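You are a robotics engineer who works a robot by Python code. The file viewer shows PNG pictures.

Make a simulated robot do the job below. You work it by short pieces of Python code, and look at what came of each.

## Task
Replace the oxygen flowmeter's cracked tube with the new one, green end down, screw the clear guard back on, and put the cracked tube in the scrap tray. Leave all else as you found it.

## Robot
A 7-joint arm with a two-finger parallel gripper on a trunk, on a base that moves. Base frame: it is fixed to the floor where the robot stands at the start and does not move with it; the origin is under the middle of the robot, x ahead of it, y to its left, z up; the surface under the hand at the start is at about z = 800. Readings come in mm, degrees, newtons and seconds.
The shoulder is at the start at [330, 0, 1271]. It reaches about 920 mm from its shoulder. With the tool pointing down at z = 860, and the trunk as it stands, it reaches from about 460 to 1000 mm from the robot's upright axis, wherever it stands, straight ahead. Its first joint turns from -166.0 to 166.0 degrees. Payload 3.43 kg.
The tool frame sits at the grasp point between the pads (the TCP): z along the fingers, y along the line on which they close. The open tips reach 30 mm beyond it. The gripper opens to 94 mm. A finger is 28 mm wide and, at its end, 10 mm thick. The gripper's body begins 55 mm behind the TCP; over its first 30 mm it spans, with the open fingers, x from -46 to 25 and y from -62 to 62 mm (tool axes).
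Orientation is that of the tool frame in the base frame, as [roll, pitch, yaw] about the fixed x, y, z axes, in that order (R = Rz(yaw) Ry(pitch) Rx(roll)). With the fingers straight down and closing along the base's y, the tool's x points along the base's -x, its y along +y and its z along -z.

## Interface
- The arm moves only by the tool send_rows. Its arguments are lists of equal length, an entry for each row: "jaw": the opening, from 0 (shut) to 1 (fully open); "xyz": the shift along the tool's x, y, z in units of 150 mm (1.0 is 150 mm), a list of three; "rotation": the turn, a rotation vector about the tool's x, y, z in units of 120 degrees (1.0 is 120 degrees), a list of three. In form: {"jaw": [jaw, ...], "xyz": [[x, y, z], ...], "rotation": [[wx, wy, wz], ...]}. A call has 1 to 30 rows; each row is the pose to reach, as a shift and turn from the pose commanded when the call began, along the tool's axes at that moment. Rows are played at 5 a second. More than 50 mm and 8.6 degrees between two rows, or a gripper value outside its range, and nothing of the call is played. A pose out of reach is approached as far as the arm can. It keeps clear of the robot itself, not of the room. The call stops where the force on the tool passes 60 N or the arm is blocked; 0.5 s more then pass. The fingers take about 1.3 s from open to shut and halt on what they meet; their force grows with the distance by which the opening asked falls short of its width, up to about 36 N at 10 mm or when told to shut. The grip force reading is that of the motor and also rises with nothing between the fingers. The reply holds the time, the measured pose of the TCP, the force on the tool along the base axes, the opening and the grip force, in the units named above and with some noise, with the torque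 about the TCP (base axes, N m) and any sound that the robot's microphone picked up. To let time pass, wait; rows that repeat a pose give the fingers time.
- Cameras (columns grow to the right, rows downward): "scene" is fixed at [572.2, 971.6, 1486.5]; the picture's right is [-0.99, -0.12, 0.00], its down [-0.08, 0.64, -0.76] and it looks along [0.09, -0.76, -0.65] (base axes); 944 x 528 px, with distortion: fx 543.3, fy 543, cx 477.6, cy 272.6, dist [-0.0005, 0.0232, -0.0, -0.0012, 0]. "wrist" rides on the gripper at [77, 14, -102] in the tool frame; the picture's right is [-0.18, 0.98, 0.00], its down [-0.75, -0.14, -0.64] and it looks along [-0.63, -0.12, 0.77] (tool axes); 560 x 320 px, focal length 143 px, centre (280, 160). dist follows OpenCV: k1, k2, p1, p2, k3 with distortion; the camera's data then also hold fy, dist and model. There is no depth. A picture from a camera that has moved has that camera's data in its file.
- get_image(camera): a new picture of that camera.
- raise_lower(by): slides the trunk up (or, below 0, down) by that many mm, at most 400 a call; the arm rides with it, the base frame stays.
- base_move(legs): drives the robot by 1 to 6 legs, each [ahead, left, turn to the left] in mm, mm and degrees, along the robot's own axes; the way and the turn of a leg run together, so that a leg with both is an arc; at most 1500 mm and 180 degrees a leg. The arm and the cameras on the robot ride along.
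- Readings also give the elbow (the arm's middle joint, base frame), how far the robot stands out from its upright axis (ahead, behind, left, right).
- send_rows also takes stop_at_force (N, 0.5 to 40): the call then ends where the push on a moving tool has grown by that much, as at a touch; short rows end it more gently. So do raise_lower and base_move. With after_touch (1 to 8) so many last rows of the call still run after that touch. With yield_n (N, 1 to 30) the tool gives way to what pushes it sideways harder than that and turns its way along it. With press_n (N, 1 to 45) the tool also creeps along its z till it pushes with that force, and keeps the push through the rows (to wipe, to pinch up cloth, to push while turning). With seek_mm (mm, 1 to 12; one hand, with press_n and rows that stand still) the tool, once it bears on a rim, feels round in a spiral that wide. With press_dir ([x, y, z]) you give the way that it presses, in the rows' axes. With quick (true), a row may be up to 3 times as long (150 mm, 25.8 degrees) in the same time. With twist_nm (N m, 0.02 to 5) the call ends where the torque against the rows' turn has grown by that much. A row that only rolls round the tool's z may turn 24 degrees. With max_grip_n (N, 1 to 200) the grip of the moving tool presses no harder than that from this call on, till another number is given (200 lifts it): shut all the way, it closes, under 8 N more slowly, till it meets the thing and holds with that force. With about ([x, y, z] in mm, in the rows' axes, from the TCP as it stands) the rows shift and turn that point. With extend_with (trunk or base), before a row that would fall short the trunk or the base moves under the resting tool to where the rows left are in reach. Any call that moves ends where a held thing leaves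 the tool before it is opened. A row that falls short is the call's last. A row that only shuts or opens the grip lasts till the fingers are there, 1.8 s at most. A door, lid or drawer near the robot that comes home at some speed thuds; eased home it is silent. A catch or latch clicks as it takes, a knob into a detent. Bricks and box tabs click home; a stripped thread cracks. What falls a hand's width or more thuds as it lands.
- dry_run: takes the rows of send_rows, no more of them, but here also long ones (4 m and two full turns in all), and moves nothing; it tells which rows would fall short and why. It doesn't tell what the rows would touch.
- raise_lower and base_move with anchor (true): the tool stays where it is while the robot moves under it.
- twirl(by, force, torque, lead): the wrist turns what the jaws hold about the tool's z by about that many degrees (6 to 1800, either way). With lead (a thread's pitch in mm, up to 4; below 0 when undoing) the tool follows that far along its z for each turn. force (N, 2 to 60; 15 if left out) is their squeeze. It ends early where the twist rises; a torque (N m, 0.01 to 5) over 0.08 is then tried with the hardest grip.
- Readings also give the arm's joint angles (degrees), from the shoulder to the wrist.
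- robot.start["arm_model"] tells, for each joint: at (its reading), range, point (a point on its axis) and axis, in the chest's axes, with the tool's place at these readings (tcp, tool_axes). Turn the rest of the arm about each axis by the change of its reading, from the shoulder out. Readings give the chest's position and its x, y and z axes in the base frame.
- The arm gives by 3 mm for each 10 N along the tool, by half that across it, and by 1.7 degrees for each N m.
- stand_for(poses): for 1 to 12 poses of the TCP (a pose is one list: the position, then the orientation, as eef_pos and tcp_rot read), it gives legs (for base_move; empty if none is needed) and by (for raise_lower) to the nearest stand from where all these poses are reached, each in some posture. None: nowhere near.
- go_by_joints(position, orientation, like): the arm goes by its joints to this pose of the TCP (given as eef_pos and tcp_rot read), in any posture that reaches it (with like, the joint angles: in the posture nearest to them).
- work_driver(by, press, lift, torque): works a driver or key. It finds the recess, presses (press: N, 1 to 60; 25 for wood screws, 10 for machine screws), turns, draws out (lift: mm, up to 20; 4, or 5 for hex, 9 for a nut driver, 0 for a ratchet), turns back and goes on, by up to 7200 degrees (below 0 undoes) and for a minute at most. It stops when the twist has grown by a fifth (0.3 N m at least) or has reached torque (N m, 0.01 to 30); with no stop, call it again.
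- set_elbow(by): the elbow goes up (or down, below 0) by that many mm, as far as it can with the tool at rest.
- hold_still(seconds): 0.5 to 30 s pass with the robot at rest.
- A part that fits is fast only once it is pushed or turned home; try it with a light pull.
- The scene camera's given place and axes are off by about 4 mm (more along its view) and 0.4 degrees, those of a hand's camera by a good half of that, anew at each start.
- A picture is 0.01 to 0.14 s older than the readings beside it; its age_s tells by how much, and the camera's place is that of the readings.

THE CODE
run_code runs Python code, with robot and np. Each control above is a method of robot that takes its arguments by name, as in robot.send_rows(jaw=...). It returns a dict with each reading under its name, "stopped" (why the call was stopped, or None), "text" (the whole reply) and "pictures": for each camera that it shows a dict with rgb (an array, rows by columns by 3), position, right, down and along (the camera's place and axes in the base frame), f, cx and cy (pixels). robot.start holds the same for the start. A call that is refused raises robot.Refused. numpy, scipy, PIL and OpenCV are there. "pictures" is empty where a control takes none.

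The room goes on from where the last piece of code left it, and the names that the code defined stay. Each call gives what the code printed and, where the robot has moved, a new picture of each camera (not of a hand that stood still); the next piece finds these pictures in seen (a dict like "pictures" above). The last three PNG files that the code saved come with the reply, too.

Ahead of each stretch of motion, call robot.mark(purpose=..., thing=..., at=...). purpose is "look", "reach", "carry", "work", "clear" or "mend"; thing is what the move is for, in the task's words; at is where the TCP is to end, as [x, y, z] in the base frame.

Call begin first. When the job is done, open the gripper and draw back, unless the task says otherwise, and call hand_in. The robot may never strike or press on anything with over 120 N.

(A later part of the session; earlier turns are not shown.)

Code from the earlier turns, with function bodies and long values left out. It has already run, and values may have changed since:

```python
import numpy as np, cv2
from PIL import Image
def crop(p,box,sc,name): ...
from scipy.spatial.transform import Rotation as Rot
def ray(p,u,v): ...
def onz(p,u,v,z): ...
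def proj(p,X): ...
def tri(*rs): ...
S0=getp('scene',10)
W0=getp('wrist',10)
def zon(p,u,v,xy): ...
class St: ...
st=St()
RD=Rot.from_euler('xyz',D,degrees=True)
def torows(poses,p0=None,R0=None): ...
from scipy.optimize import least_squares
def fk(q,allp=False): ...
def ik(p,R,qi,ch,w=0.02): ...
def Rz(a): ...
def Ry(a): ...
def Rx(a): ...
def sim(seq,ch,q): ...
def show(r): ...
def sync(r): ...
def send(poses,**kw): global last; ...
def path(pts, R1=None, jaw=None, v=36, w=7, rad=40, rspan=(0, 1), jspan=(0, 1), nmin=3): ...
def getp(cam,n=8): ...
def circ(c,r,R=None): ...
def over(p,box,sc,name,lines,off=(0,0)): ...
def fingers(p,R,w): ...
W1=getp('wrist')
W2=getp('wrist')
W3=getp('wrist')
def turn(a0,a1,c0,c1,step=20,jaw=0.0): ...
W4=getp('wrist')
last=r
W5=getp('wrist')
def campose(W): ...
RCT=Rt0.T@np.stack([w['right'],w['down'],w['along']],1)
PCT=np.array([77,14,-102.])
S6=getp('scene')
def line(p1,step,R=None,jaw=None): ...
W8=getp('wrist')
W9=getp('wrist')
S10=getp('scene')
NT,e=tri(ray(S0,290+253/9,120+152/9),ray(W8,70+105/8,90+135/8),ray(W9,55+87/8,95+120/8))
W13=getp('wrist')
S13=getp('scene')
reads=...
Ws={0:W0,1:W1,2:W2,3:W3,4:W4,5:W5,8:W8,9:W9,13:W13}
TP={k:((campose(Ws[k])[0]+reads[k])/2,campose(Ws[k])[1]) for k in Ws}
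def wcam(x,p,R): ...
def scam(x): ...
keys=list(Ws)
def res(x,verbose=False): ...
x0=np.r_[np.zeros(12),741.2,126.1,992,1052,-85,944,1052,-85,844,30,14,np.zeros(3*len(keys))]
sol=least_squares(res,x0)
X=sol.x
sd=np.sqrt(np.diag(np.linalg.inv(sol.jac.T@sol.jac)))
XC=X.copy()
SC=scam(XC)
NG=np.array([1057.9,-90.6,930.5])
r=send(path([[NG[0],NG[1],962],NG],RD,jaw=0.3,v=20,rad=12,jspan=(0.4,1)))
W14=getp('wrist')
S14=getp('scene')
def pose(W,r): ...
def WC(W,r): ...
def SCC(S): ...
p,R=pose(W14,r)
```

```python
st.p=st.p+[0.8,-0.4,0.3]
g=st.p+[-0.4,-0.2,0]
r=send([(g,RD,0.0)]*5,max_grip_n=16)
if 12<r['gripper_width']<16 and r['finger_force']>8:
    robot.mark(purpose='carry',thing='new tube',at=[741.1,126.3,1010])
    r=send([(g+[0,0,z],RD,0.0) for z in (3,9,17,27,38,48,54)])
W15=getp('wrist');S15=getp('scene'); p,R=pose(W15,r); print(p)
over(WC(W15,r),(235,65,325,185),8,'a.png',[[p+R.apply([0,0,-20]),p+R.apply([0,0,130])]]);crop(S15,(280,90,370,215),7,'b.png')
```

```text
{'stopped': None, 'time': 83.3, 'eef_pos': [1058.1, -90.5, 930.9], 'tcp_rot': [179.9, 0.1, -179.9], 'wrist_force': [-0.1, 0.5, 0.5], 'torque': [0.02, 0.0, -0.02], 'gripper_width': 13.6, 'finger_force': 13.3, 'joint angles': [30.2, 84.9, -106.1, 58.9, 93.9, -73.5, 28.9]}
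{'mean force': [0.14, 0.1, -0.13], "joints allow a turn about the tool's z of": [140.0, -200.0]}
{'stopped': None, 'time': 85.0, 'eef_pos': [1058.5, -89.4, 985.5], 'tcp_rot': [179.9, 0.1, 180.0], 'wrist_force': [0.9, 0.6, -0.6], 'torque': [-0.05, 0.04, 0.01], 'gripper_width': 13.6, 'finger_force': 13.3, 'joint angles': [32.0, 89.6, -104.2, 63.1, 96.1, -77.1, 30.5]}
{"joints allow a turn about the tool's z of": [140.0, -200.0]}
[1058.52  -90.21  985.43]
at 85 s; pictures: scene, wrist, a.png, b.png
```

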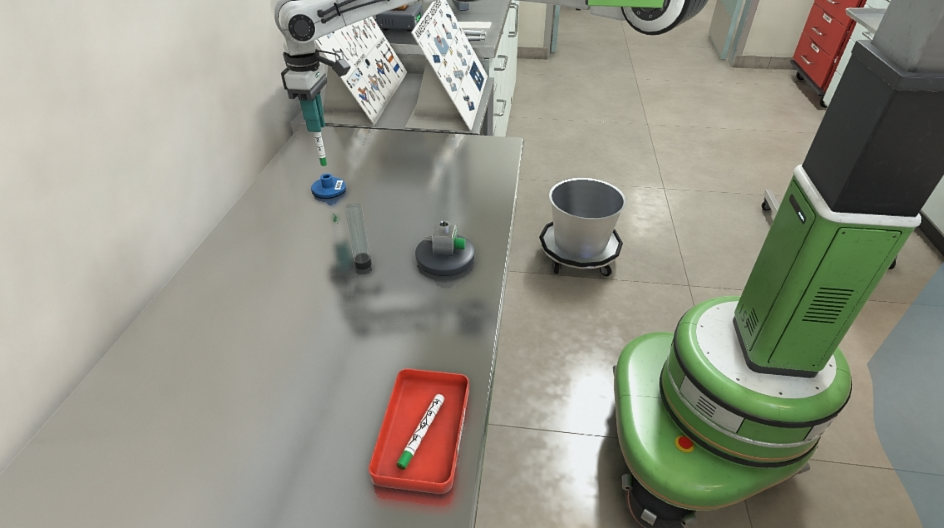

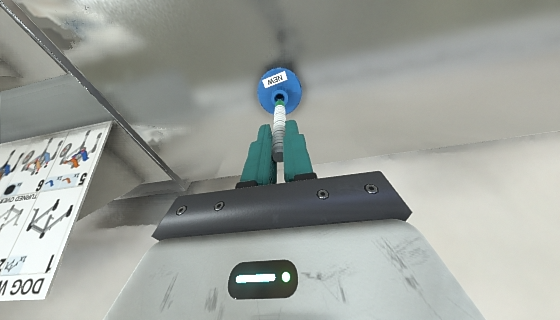

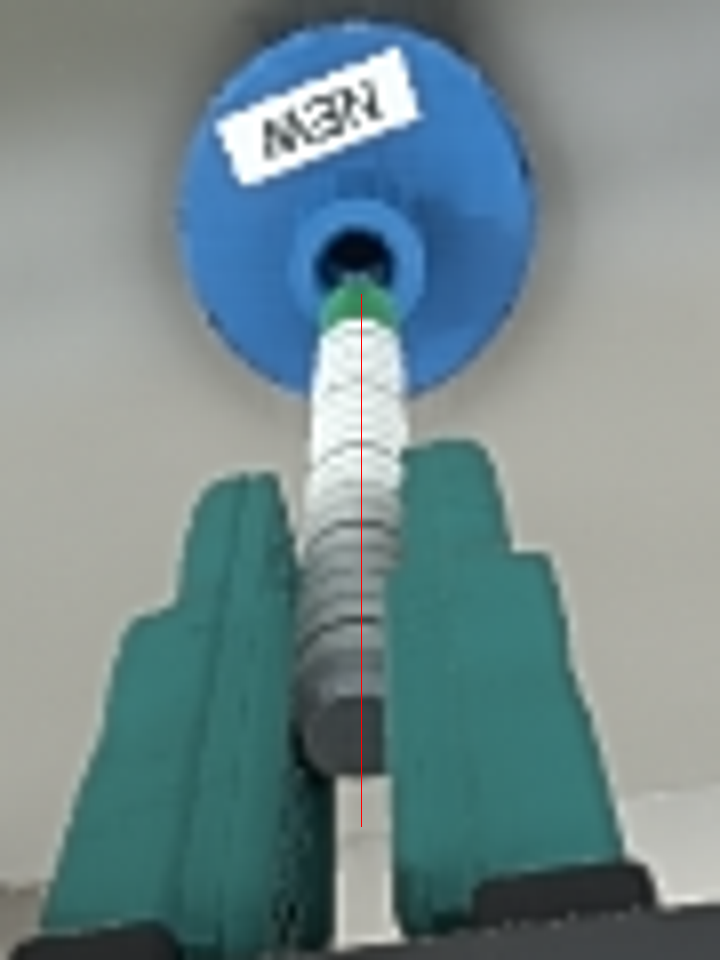

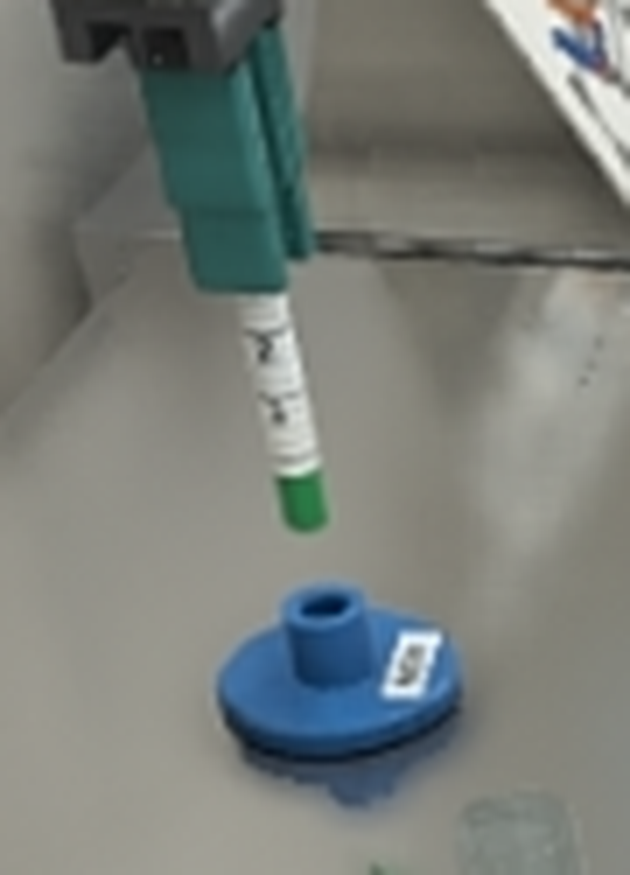

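```python
st.p=st.p+[0.1,0.5,0.3]
r=send(path([[1040,-80,1040],[741.1,126.3,1050],[741.1,126.3,1006]],RD,v=40,rad=[30,25]))
W16=getp('wrist',12);S16=getp('scene',12); p,R=pose(W16,r); print(p,R.as_euler('xyz',degrees=True)); r16=r
over(WC(W16,r),(255,70,305,130),14,'a.png',[[p+R.apply([0,0,-20]),p+R.apply([0,0,130])],circ([741.1,126.35,883],7.5)])
crop(W16,(255,70,305,130),14,'c.png')
Image.fromarray(np.concatenate([S[ 'rgb'][190:245,425:462] for S in (S6,S10,S16)],1)).resize((111*12,55*12),Image.BICUBIC).save('b.png')
```

```text
{'stopped': None, 'time': 88.2, 'eef_pos': [741.7, 127.1, 1004.9], 'tcp_rot': [179.9, 0.0, -179.9], 'wrist_force': [-0.4, 0.2, 0.3], 'torque': [-0.02, 0.0, -0.02], 'gripper_width': 13.6, 'finger_force': 13.2, 'joint angles': [37.6, 100.4, -108.5, 140.2, 82.3, -70.2, 102.2]}
{"joints allow a turn about the tool's z of": [70.0, -270.0]}
[ 741.87  126.77 1005.16] [ 179.91    0.02 -179.99]
at 88 s; pictures: scene, wrist, a.png, c.png, b.png
```

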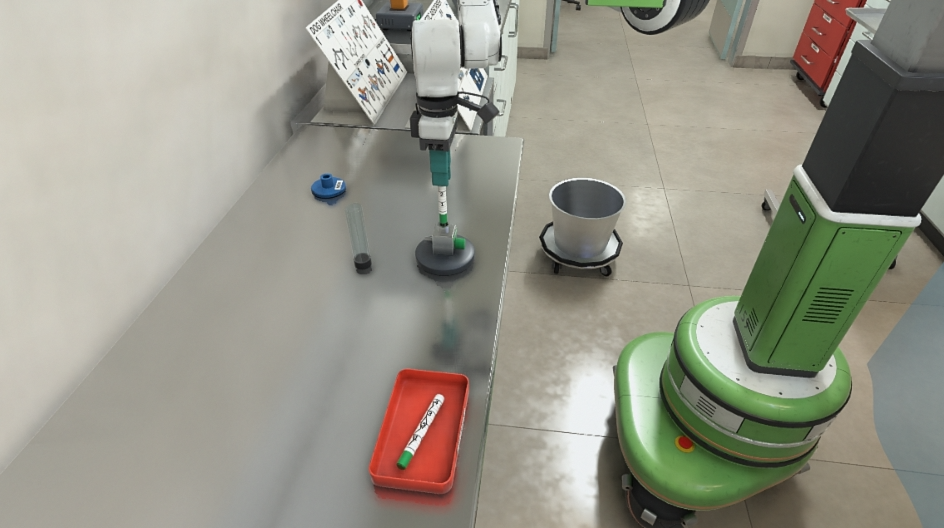

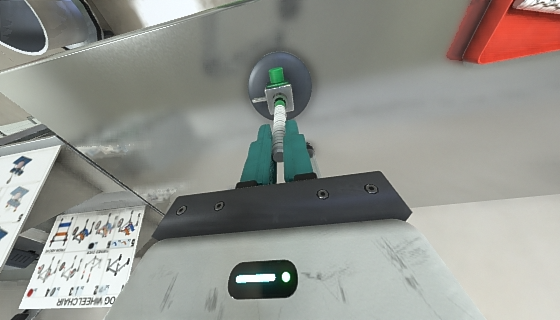

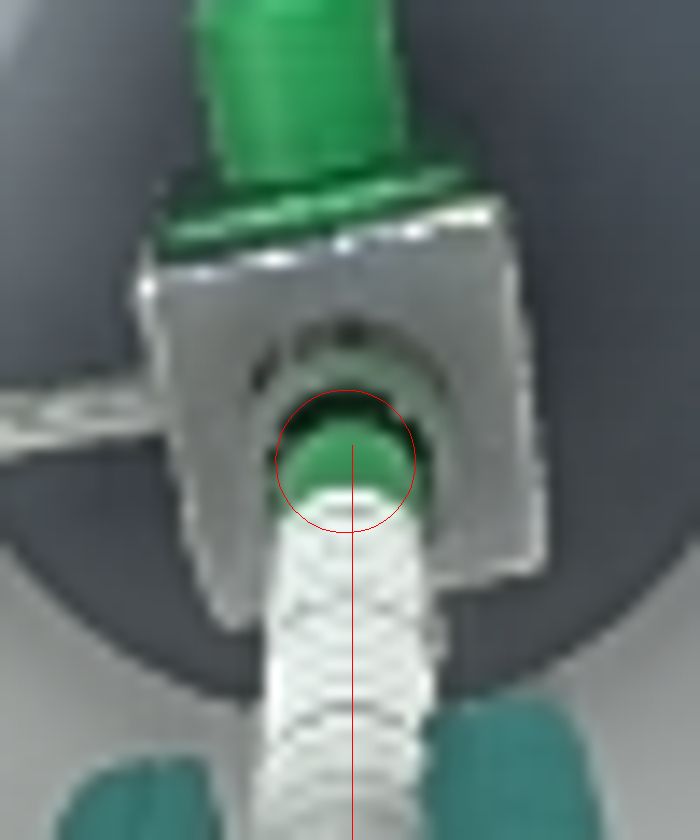

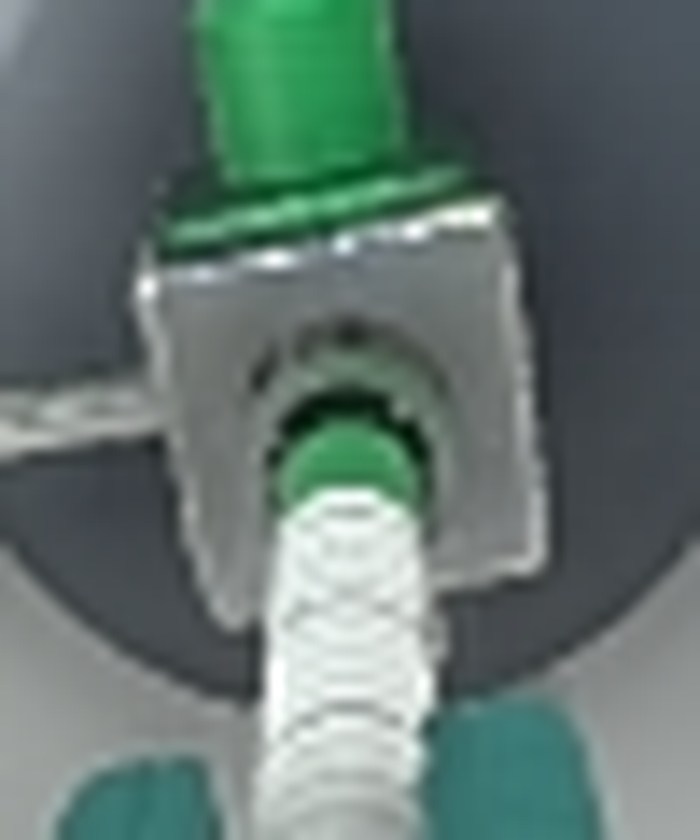

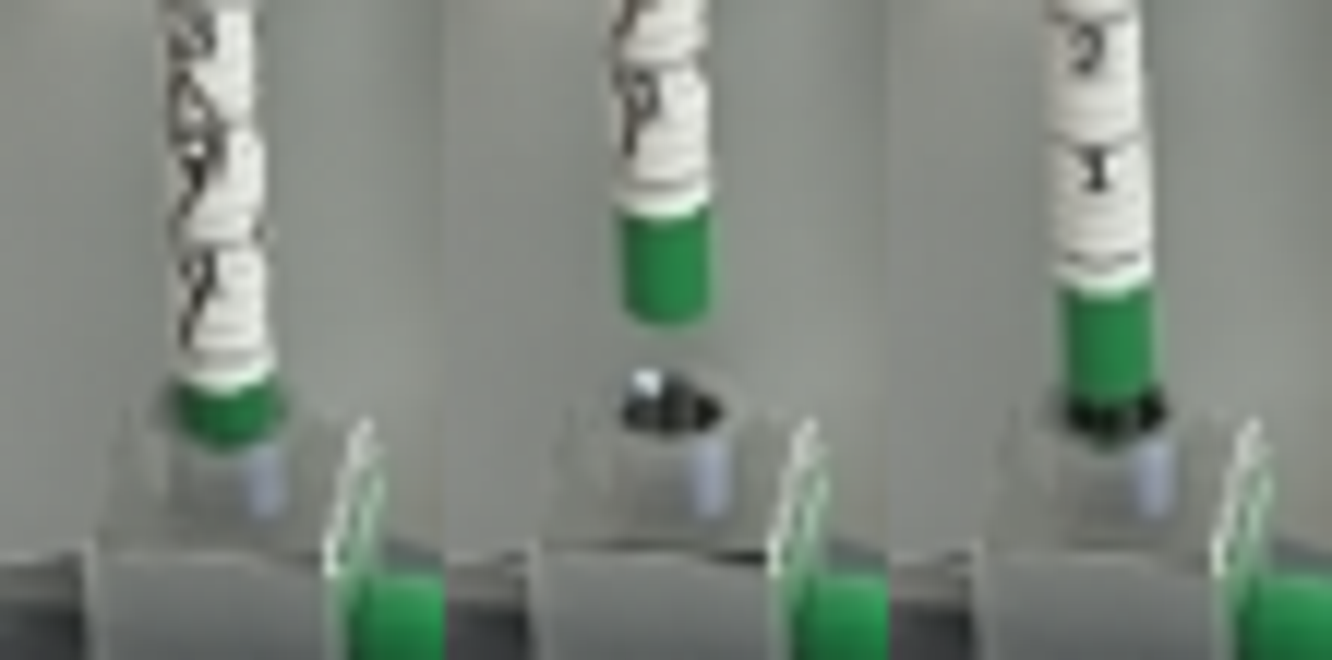

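```python
st.p=np.array([741.6,126.6,1005.3])
I=np.array([741.3,126.6])
robot.mark(purpose='work',thing='new tube',at=[741.3,126.6,987])
r=send([(np.r_[I,z],RD,0.0) for z in [1003,1001,999,997,995,993,991]+list(np.arange(989.5,980,-1.2))],stop_at_force=12); print(r['text'])
W17=getp('wrist',12);S17=getp('scene',12); p,R=pose(W17,r); print(p,R.as_euler('xyz',degrees=True))
Image.fromarray(np.concatenate([W['rgb'][70:175,255:305] for W in (W16,W17)],1)).resize((100*8,105*8),Image.BICUBIC).save('a.png')
Image.fromarray(np.concatenate([S['rgb'][190:245,425:462] for S in (S6,S17)],1)).resize((74*12,55*12),Image.BICUBIC).save('b.png')
```

```text
{'stopped': "stopped in row 15: the force on the tool changed by as much as was asked; the commanded pose now lies on the row's line, as far along as the tool got", 'time': 91.9, 'eef_pos': [741.1, 126.7, 985.9], 'tcp_rot': [179.9, 0.1, -179.9], 'wrist_force': [0.5, 0.5, 0.4], 'torque': [0.01, -0.03, -0.01], 'gripper_width': 13.6, 'finger_force': 13.2, 'joint angles': [37.2, 98.1, -111.2, 139.5, 78.8, -70.2, 102.7]}
{"joints allow a turn about the tool's z of": [70.0, -270.0], 'heard': 'snap', 'stopped in row 15': "the force on the tool changed by as much as was asked; the commanded pose now lies on the row's line, as far along as the tool got"}
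time: 91.9
eef_pos: [741.1, 126.7, 985.9]
tcp_rot: [179.9, 0.1, -179.9]
wrist_force: [0.5, 0.5, 0.4]
torque: [0.01, -0.03, -0.01]
gripper_width: 13.6
finger_force: 13.2
joint angles: [37.2, 98.1, -111.2, 139.5, 78.8, -70.2, 102.7]
elbow: [708.8, -196.5, 1312.6]
joints allow a turn about the tool's z of: [70.0, -270.0]
trunk travel left (down, up): [-467.0, 143.0]
robot x, y, heading: [64.6, 2.3, -0.3]
stands out: [723.0, 450.0, 291.0, 290.0]
chest position: [394.6, -0.3, 1271.8]
chest axes: [[1.0, 0.0, -0.0002], [0.0, 1.0, 0.0], [0.0002, 0.0, 1.0]]
heard: snap
stopped in row 15: the force on the tool changed by as much as was asked; the commanded pose now lies on the row's line, as far along as the tool got
[741.01 126.88 986.33] [ 179.93    0.11 -179.96]
at 92 s; pictures: scene, wrist, a.png, b.png
```

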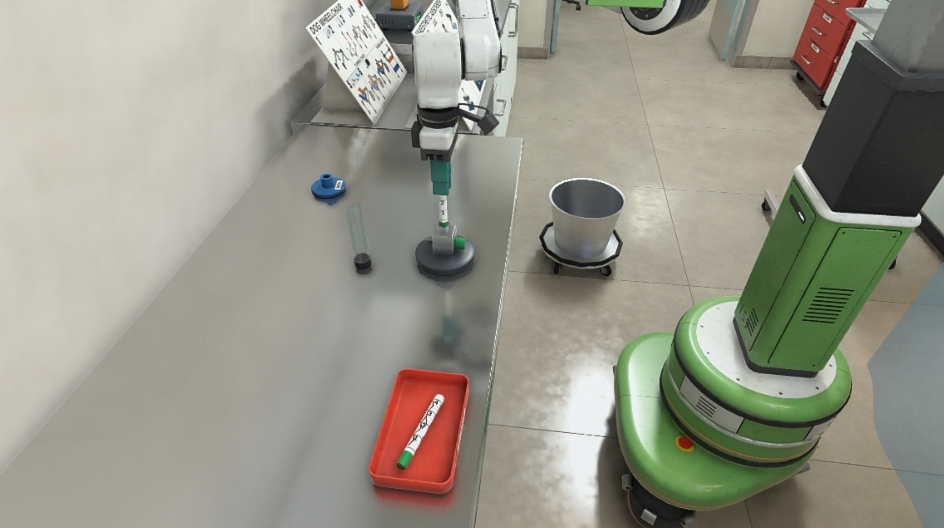

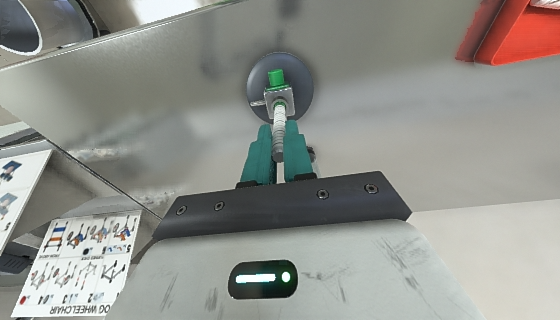

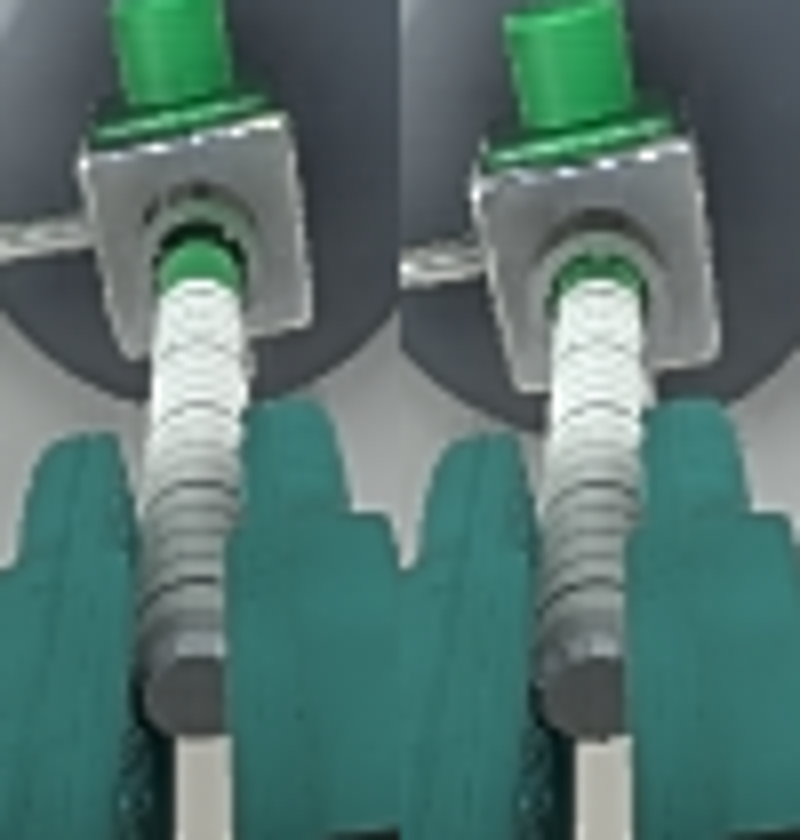

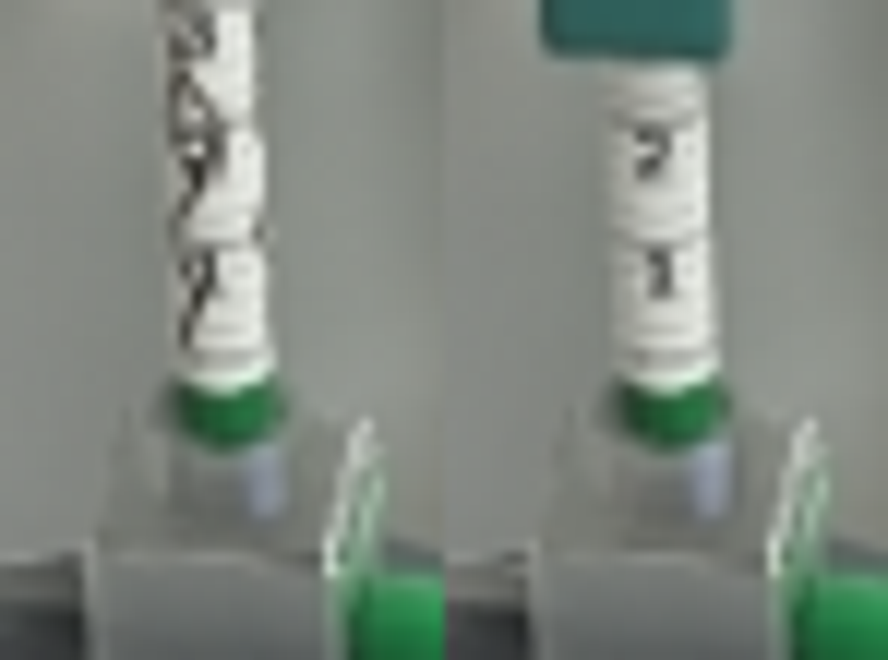

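```python
st.p=np.array([741.1,126.7,986.2]); st.R=RD; ph=st.p.copy()
r=send([(ph+[0,0,1.1],RD,0.0)]*4)
```

```text
{'stopped': None, 'time': 92.7, 'eef_pos': [742.3, 126.0, 988.3], 'tcp_rot': [179.8, 0.0, -179.9], 'wrist_force': [0.1, 1.2, -0.1], 'torque': [0.08, 0.04, 0.04], 'gripper_width': 13.6, 'finger_force': 13.1, 'joint angles': [37.4, 98.3, -110.9, 139.5, 79.2, -70.1, 102.4]}
{'mean force': [-0.49, 1.22, -0.97], "joints allow a turn about the tool's z of": [70.0, -270.0], 'heard': 'pop'}
at 93 s; pictures: scene, wrist
```

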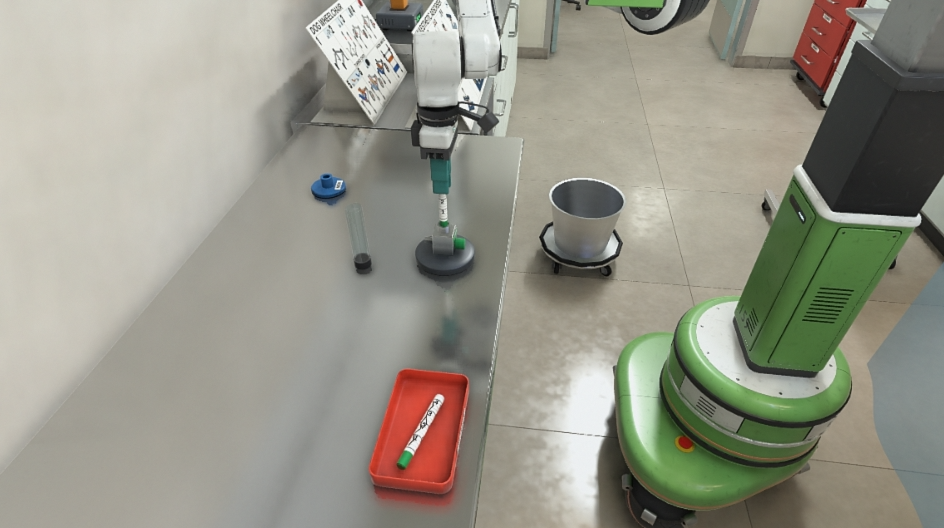

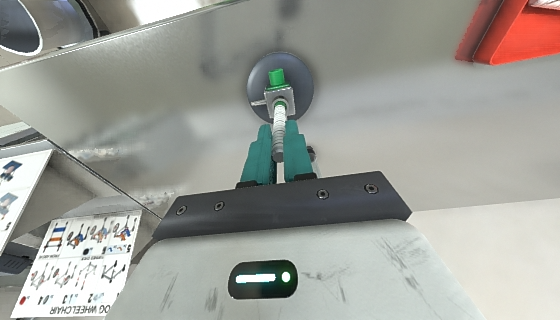

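```python
robot.mark(purpose='mend',thing='new tube',at=[741.1,126.7,986])
r=send([(ph+[0,0,z],RD,0.0) for z in (4,9,15,20,22)])
W18=getp('wrist',12);S18=getp('scene',12); p,R=pose(W18,r); print(p,R.as_euler('xyz',degrees=True))
Image.fromarray(np.concatenate([W['rgb'][70:175,255:305] for W in (W16,W18)],1)).resize((100*8,105*8),Image.BICUBIC).save('a.png')
Image.fromarray(np.concatenate([S['rgb'][190:245,425:462] for S in (S16,S18)],1)).resize((74*12,55*12),Image.BICUBIC).save('b.png')
```

```text
{'stopped': None, 'time': 94.0, 'eef_pos': [741.8, 125.3, 1009.0], 'tcp_rot': [179.9, 0.1, -179.9], 'wrist_force': [0.2, 0.2, -0.2], 'torque': [-0.02, 0.0, 0.0], 'gripper_width': 13.6, 'finger_force': 13.4, 'joint angles': [38.1, 100.2, -107.6, 140.4, 82.8, -71.0, 101.8]}
{"joints allow a turn about the tool's z of": [70.0, -270.0]}
[ 741.64  124.71 1009.53] [179.96   0.11 179.99]
at 94 s; pictures: scene, wrist, a.png, b.png
```

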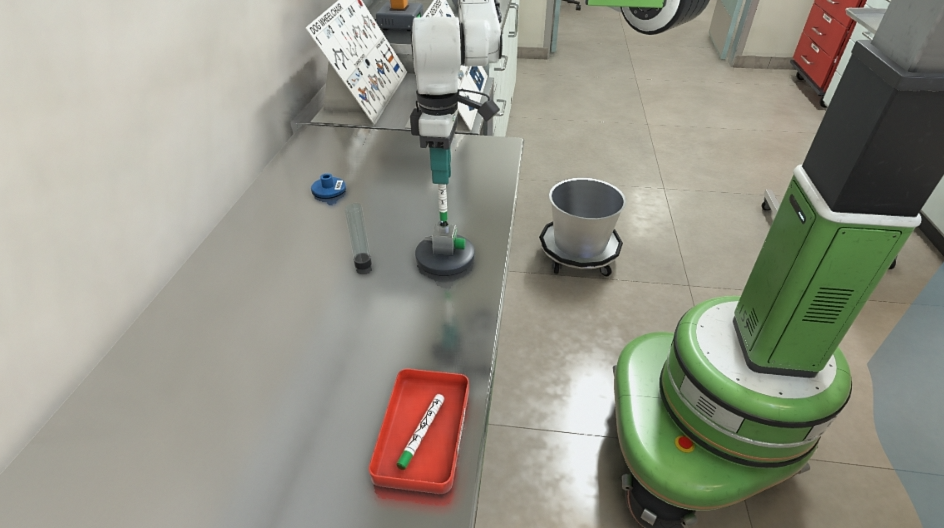

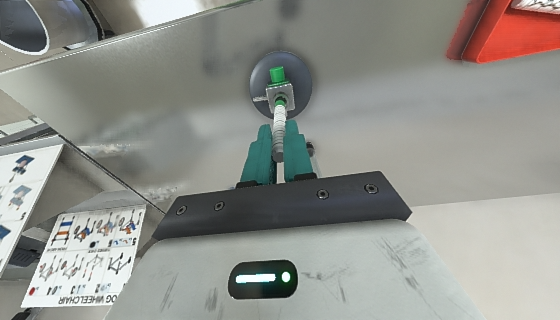

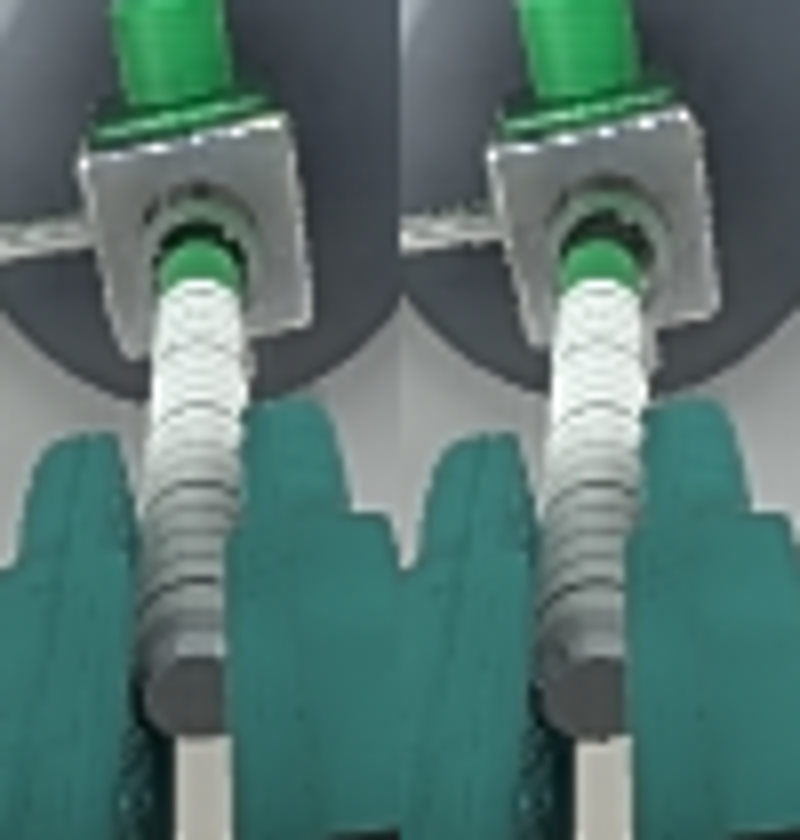

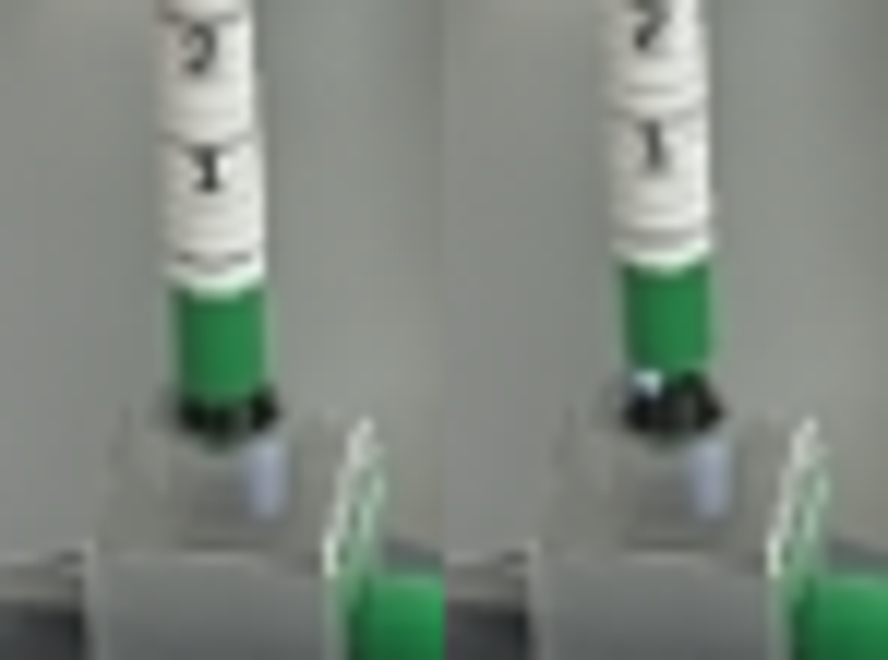

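```python
st.p=np.array([741.6,125.2,1009.3])
I=np.array([741.3,126.2])
r=send([(np.r_[I,z],RD,0.0) for z in [1006,1003,1000,997,994,991.5]+list(np.arange(989.5,979,-1.2))],stop_at_force=13); print(r['text'])
W19=getp('wrist',12);S19=getp('scene',12); p,R=pose(W19,r); print(p,R.as_euler('xyz',degrees=True))
Image.fromarray(np.concatenate([W['rgb'][70:175,255:305] for W in (W17,W19)],1)).resize((100*8,105*8),Image.BICUBIC).save('a.png')
Image.fromarray(np.concatenate([S['rgb'][190:245,425:462] for S in (S6,S19)],1)).resize((74*12,55*12),Image.BICUBIC).save('b.png')
```

```text
{'stopped': "stopped in row 14: the force on the tool changed by as much as was asked; the commanded pose now lies on the row's line, as far along as the tool got", 'time': 97.4, 'eef_pos': [741.3, 127.2, 985.6], 'tcp_rot': [-180.0, 0.1, -179.9], 'wrist_force': [0.4, -0.3, 0.4], 'torque': [-0.01, 0.0, -0.01], 'gripper_width': 13.6, 'finger_force': 12.9, 'joint angles': [37.3, 97.5, -110.8, 139.5, 78.7, -70.9, 102.6]}
{"joints allow a turn about the tool's z of": [70.0, -280.0], 'heard': 'snap', 'stopped in row 14': "the force on the tool changed by as much as was asked; the commanded pose now lies on the row's line, as far along as the tool got"}
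time: 97.4
eef_pos: [741.3, 127.2, 985.6]
tcp_rot: [-180.0, 0.1, -179.9]
wrist_force: [0.4, -0.3, 0.4]
torque: [-0.01, 0.0, -0.01]
gripper_width: 13.6
finger_force: 12.9
joint angles: [37.3, 97.5, -110.8, 139.5, 78.7, -70.9, 102.6]
elbow: [707.5, -196.8, 1305.9]
joints allow a turn about the tool's z of: [70.0, -280.0]
trunk travel left (down, up): [-467.0, 143.0]
robot x, y, heading: [64.6, 2.3, -0.3]
stands out: [723.0, 450.0, 291.0, 290.0]
chest position: [394.5, -0.3, 1271.8]
chest axes: [[1.0, 0.0, -0.0002], [0.0, 1.0, 0.0], [0.0002, 0.0, 1.0]]
heard: snap
stopped in row 14: the force on the tool changed by as much as was asked; the commanded pose now lies on the row's line, as far along as the tool got
[741.1  126.97 986.03] [-179.95    0.1  -179.94]
at 97 s; pictures: scene, wrist, a.png, b.png
```

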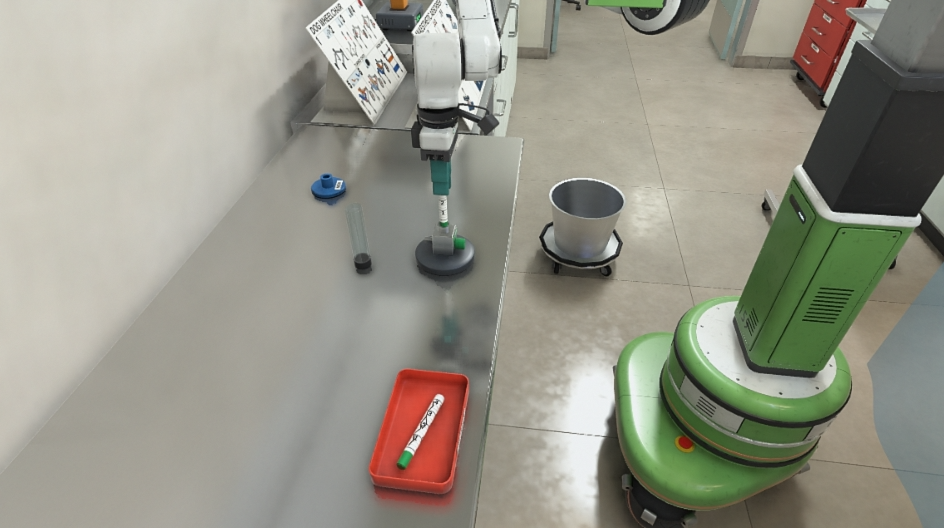

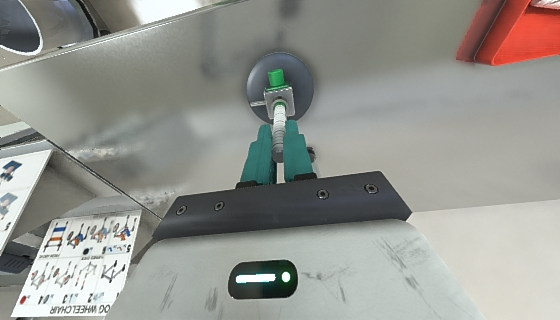

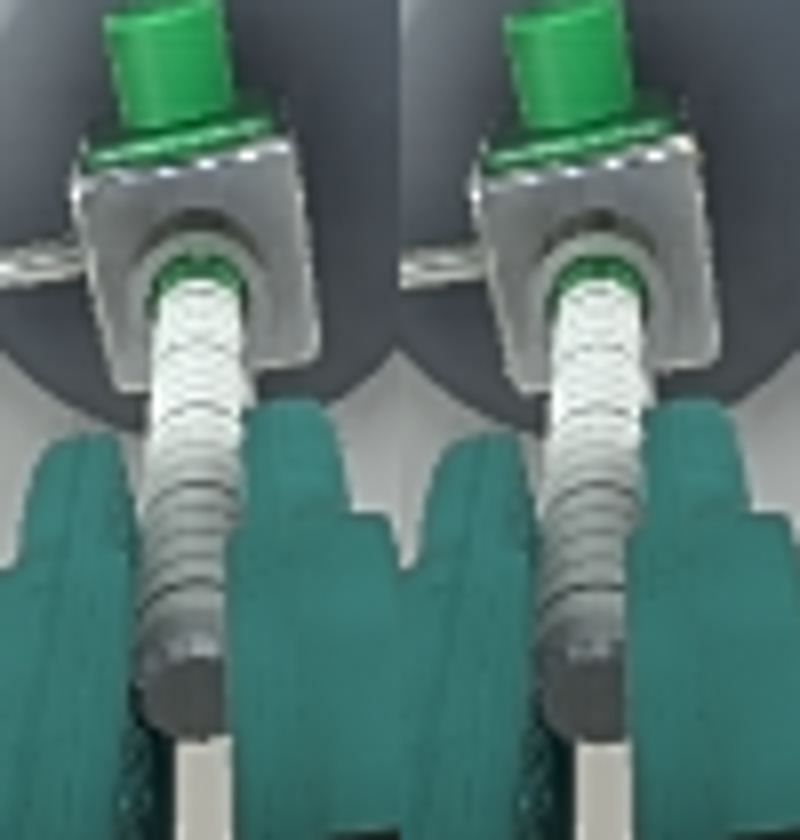

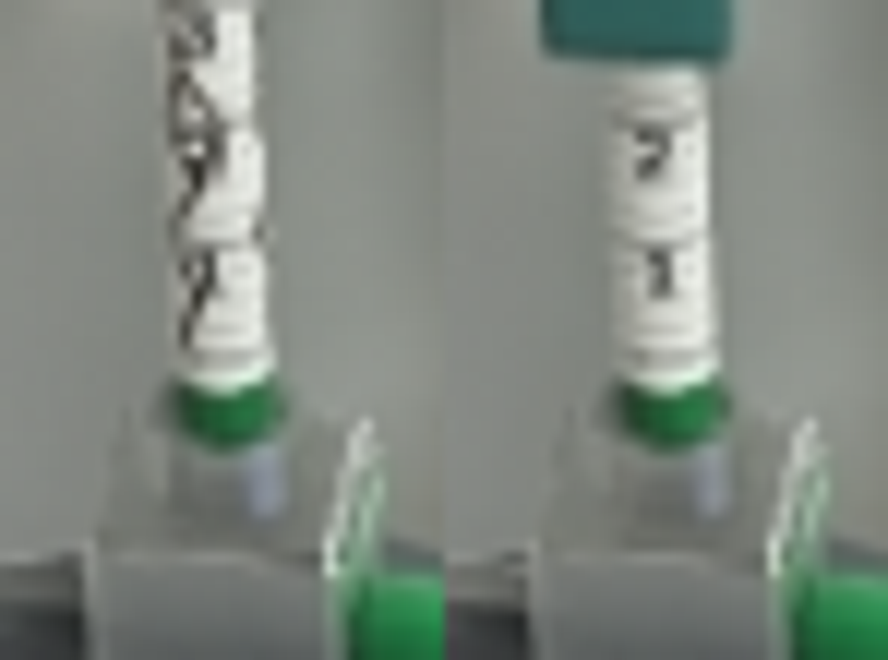

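```python
robot.mark(purpose='work',thing='new tube',at=[741.1,126.9,986.3])
st.p=np.array([741.1,126.9,986.0]); st.R=RD; ph=st.p.copy()
r=send([(ph+[0,0,z],RD,0.0) for z in (0.15,0.3,0.4,0.4,0.4,0.4)])
```

```text
{'stopped': None, 'time': 98.6, 'eef_pos': [741.0, 127.3, 985.6], 'tcp_rot': [-180.0, 0.2, 180.0], 'wrist_force': [1.6, -1.7, -1.9], 'torque': [-0.05, -0.08, -0.01], 'gripper_width': 13.6, 'finger_force': 13.8, 'joint angles': [37.2, 97.4, -110.9, 139.6, 78.5, -71.0, 102.9]}
{'mean force': [1.56, -1.84, -1.97], "joints allow a turn about the tool's z of": [70.0, -280.0]}
at 99 s; pictures: scene, wrist
```

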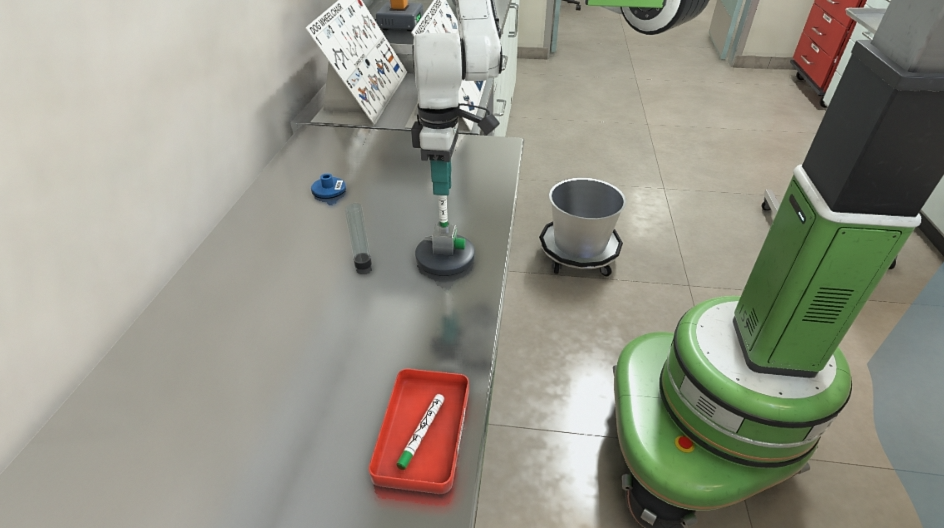

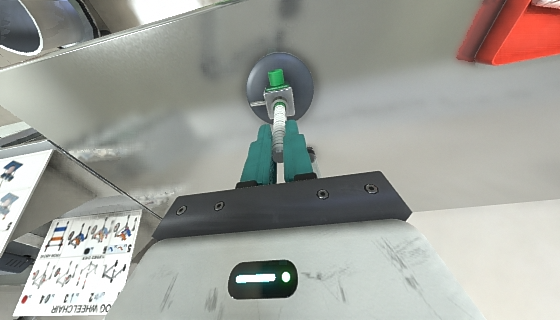

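```python
robot.mark(purpose='clear',thing='new tube',at=[741.1,126.9,1040])
r=send([(ph,RD,0.0),(ph,RD,0.36)])
R90=RD*Rz(-90)
if r['gripper_width']>28:
    robot.mark(purpose='reach',thing='clear guard',at=[899.5,169.6,918])
    r=send(path([[741.1,126.9,1065],[899.5,169.6,1045],[899.5,169.6,980]],R90,jaw=0.62,v=36,w=8,rad=[35,45],rspan=(0.13,0.95),jspan=(0.1,0.5)))
W20=getp('wrist');S20=getp('scene'); p,R=pose(W20,r); print(p,R.as_euler('xyz',degrees=True))
L=[circ([899.5,169.6,800],17.5),circ([899.5,169.6,817],17.5),circ([899.5,169.6,939],17)]
over(WC(W20,r),(235,55,325,175),8,'a.png',L);over(SCC(S20),(335,165,475,285),8,'b.png',L+[circ([741.1,126.35,992.6],7)])
crop(W20,(235,55,325,175),8,'c.png')
```

```text
{'stopped': None, 'time': 99.7, 'eef_pos': [740.5, 128.3, 986.4], 'tcp_rot': [-180.0, 0.2, 180.0], 'wrist_force': [0.4, 0.1, 0.1], 'torque': [-0.01, 0.0, -0.01], 'gripper_width': 33.7, 'finger_force': 0.1, 'joint angles': [37.3, 97.4, -110.9, 139.7, 78.5, -71.0, 103.0]}
{"joints allow a turn about the tool's z of": [70.0, -280.0]}
{'stopped': None, 'time': 103.2, 'eef_pos': [899.0, 169.1, 980.7], 'tcp_rot': [180.0, 0.2, -90.1], 'wrist_force': [0.0, 0.5, 0.0], 'torque': [0.04, 0.0, -0.03], 'gripper_width': 56.9, 'finger_force': 0.1, 'joint angles': [25.4, 92.5, -105.8, 106.0, 88.0, -73.9, -9.5]}
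{"joints allow a turn about the tool's z of": [180.0, -160.0]}
[898.41 169.15 981.11] [179.96   0.19 -90.11]
at 103 s; pictures: scene, wrist, a.png, b.png, c.png
```

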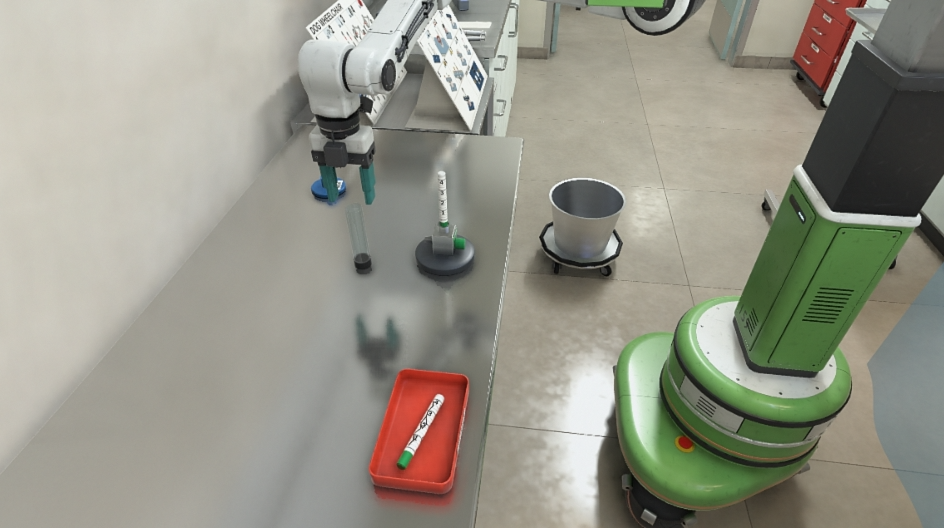

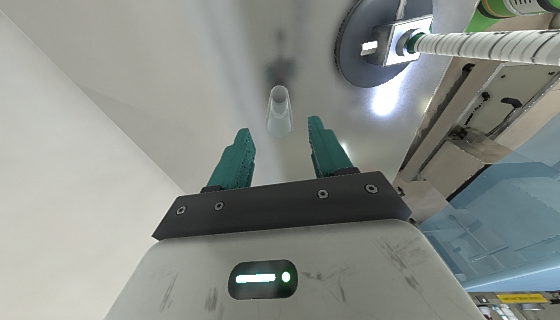

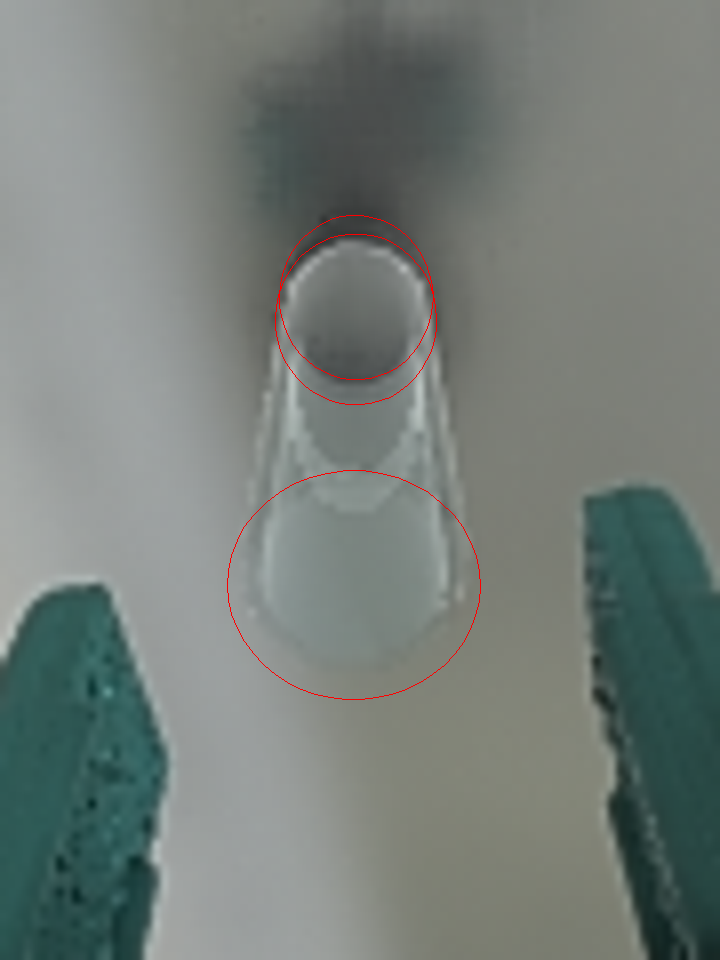

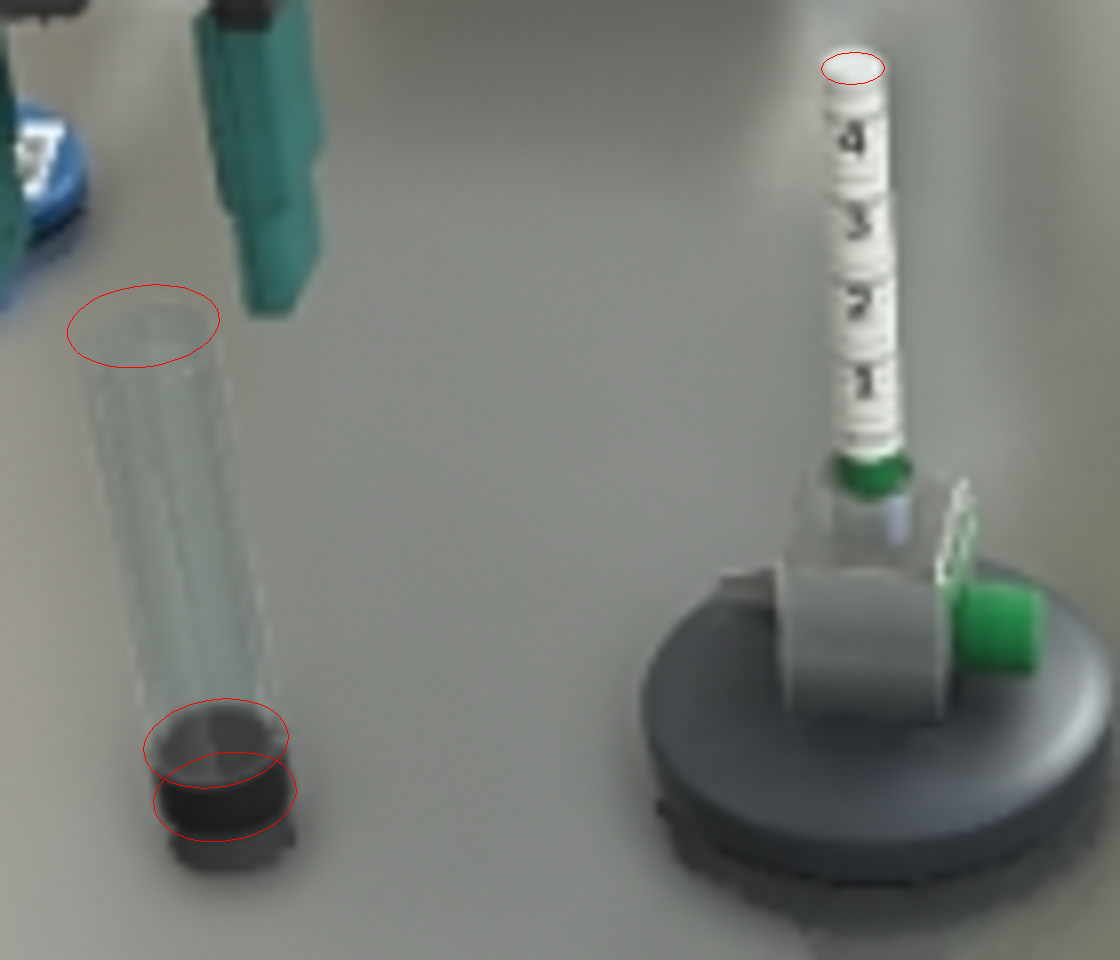

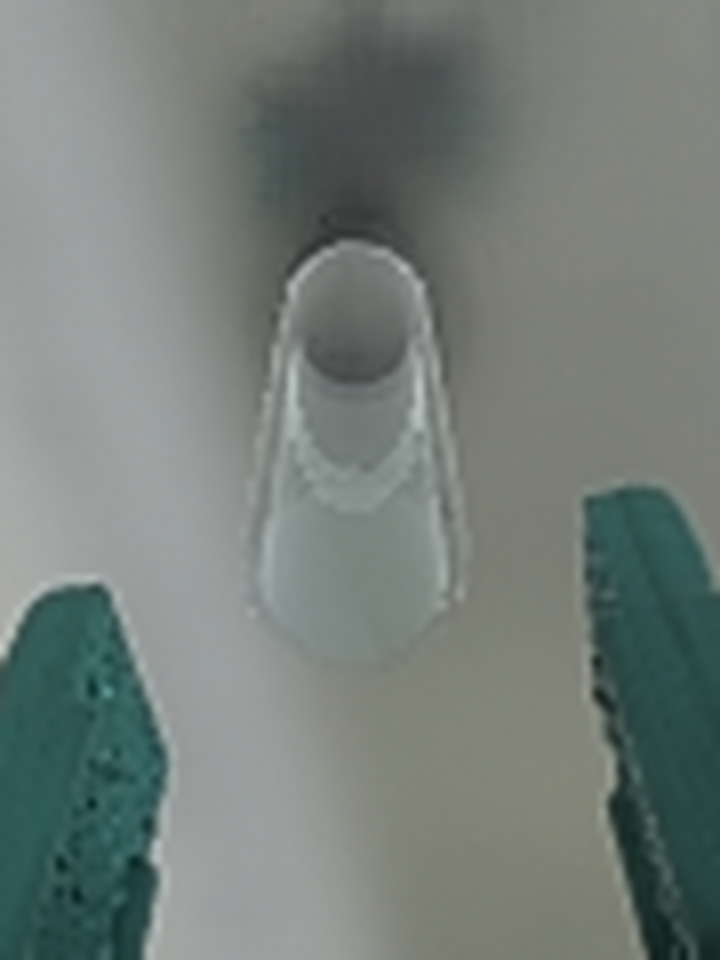

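```python
st.p=np.array([898.7,169.3,980.8]); st.R=R
gg=np.array([899.2,169.8,918])
r=send(path([gg],R90,jaw=0.47,v=22,jspan=(0.3,1))+[(gg,R90,0.0)]*4,max_grip_n=20)
W21=getp('wrist');S21=getp('scene'); p,R=pose(W21,r); print(p,R.as_euler('xyz',degrees=True))
L=[circ(p+R.apply([0,0,z]),16.5,R) for z in(-17,101,118)]
over(WC(W21,r),(235,75,325,195),8,'a.png',L);over(SCC(S21),(330,185,400,285),9,'b.png',L)
```

```text
{'stopped': None, 'time': 106.3, 'eef_pos': [899.7, 169.5, 918.1], 'tcp_rot': [180.0, -0.3, -90.2], 'wrist_force': [0.7, -0.6, -0.9], 'torque': [-0.02, -0.03, 0.0], 'gripper_width': 32.5, 'finger_force': 20.9, 'joint angles': [23.2, 87.6, -111.4, 101.7, 83.0, -69.9, -9.8]}
{'mean force': [0.03, -0.05, 0.36], "joints allow a turn about the tool's z of": [200.0, -160.0]}
[900.06 168.58 917.86] [179.93  -0.32 -90.2 ]
at 106 s; pictures: scene, wrist, a.png, b.png
```

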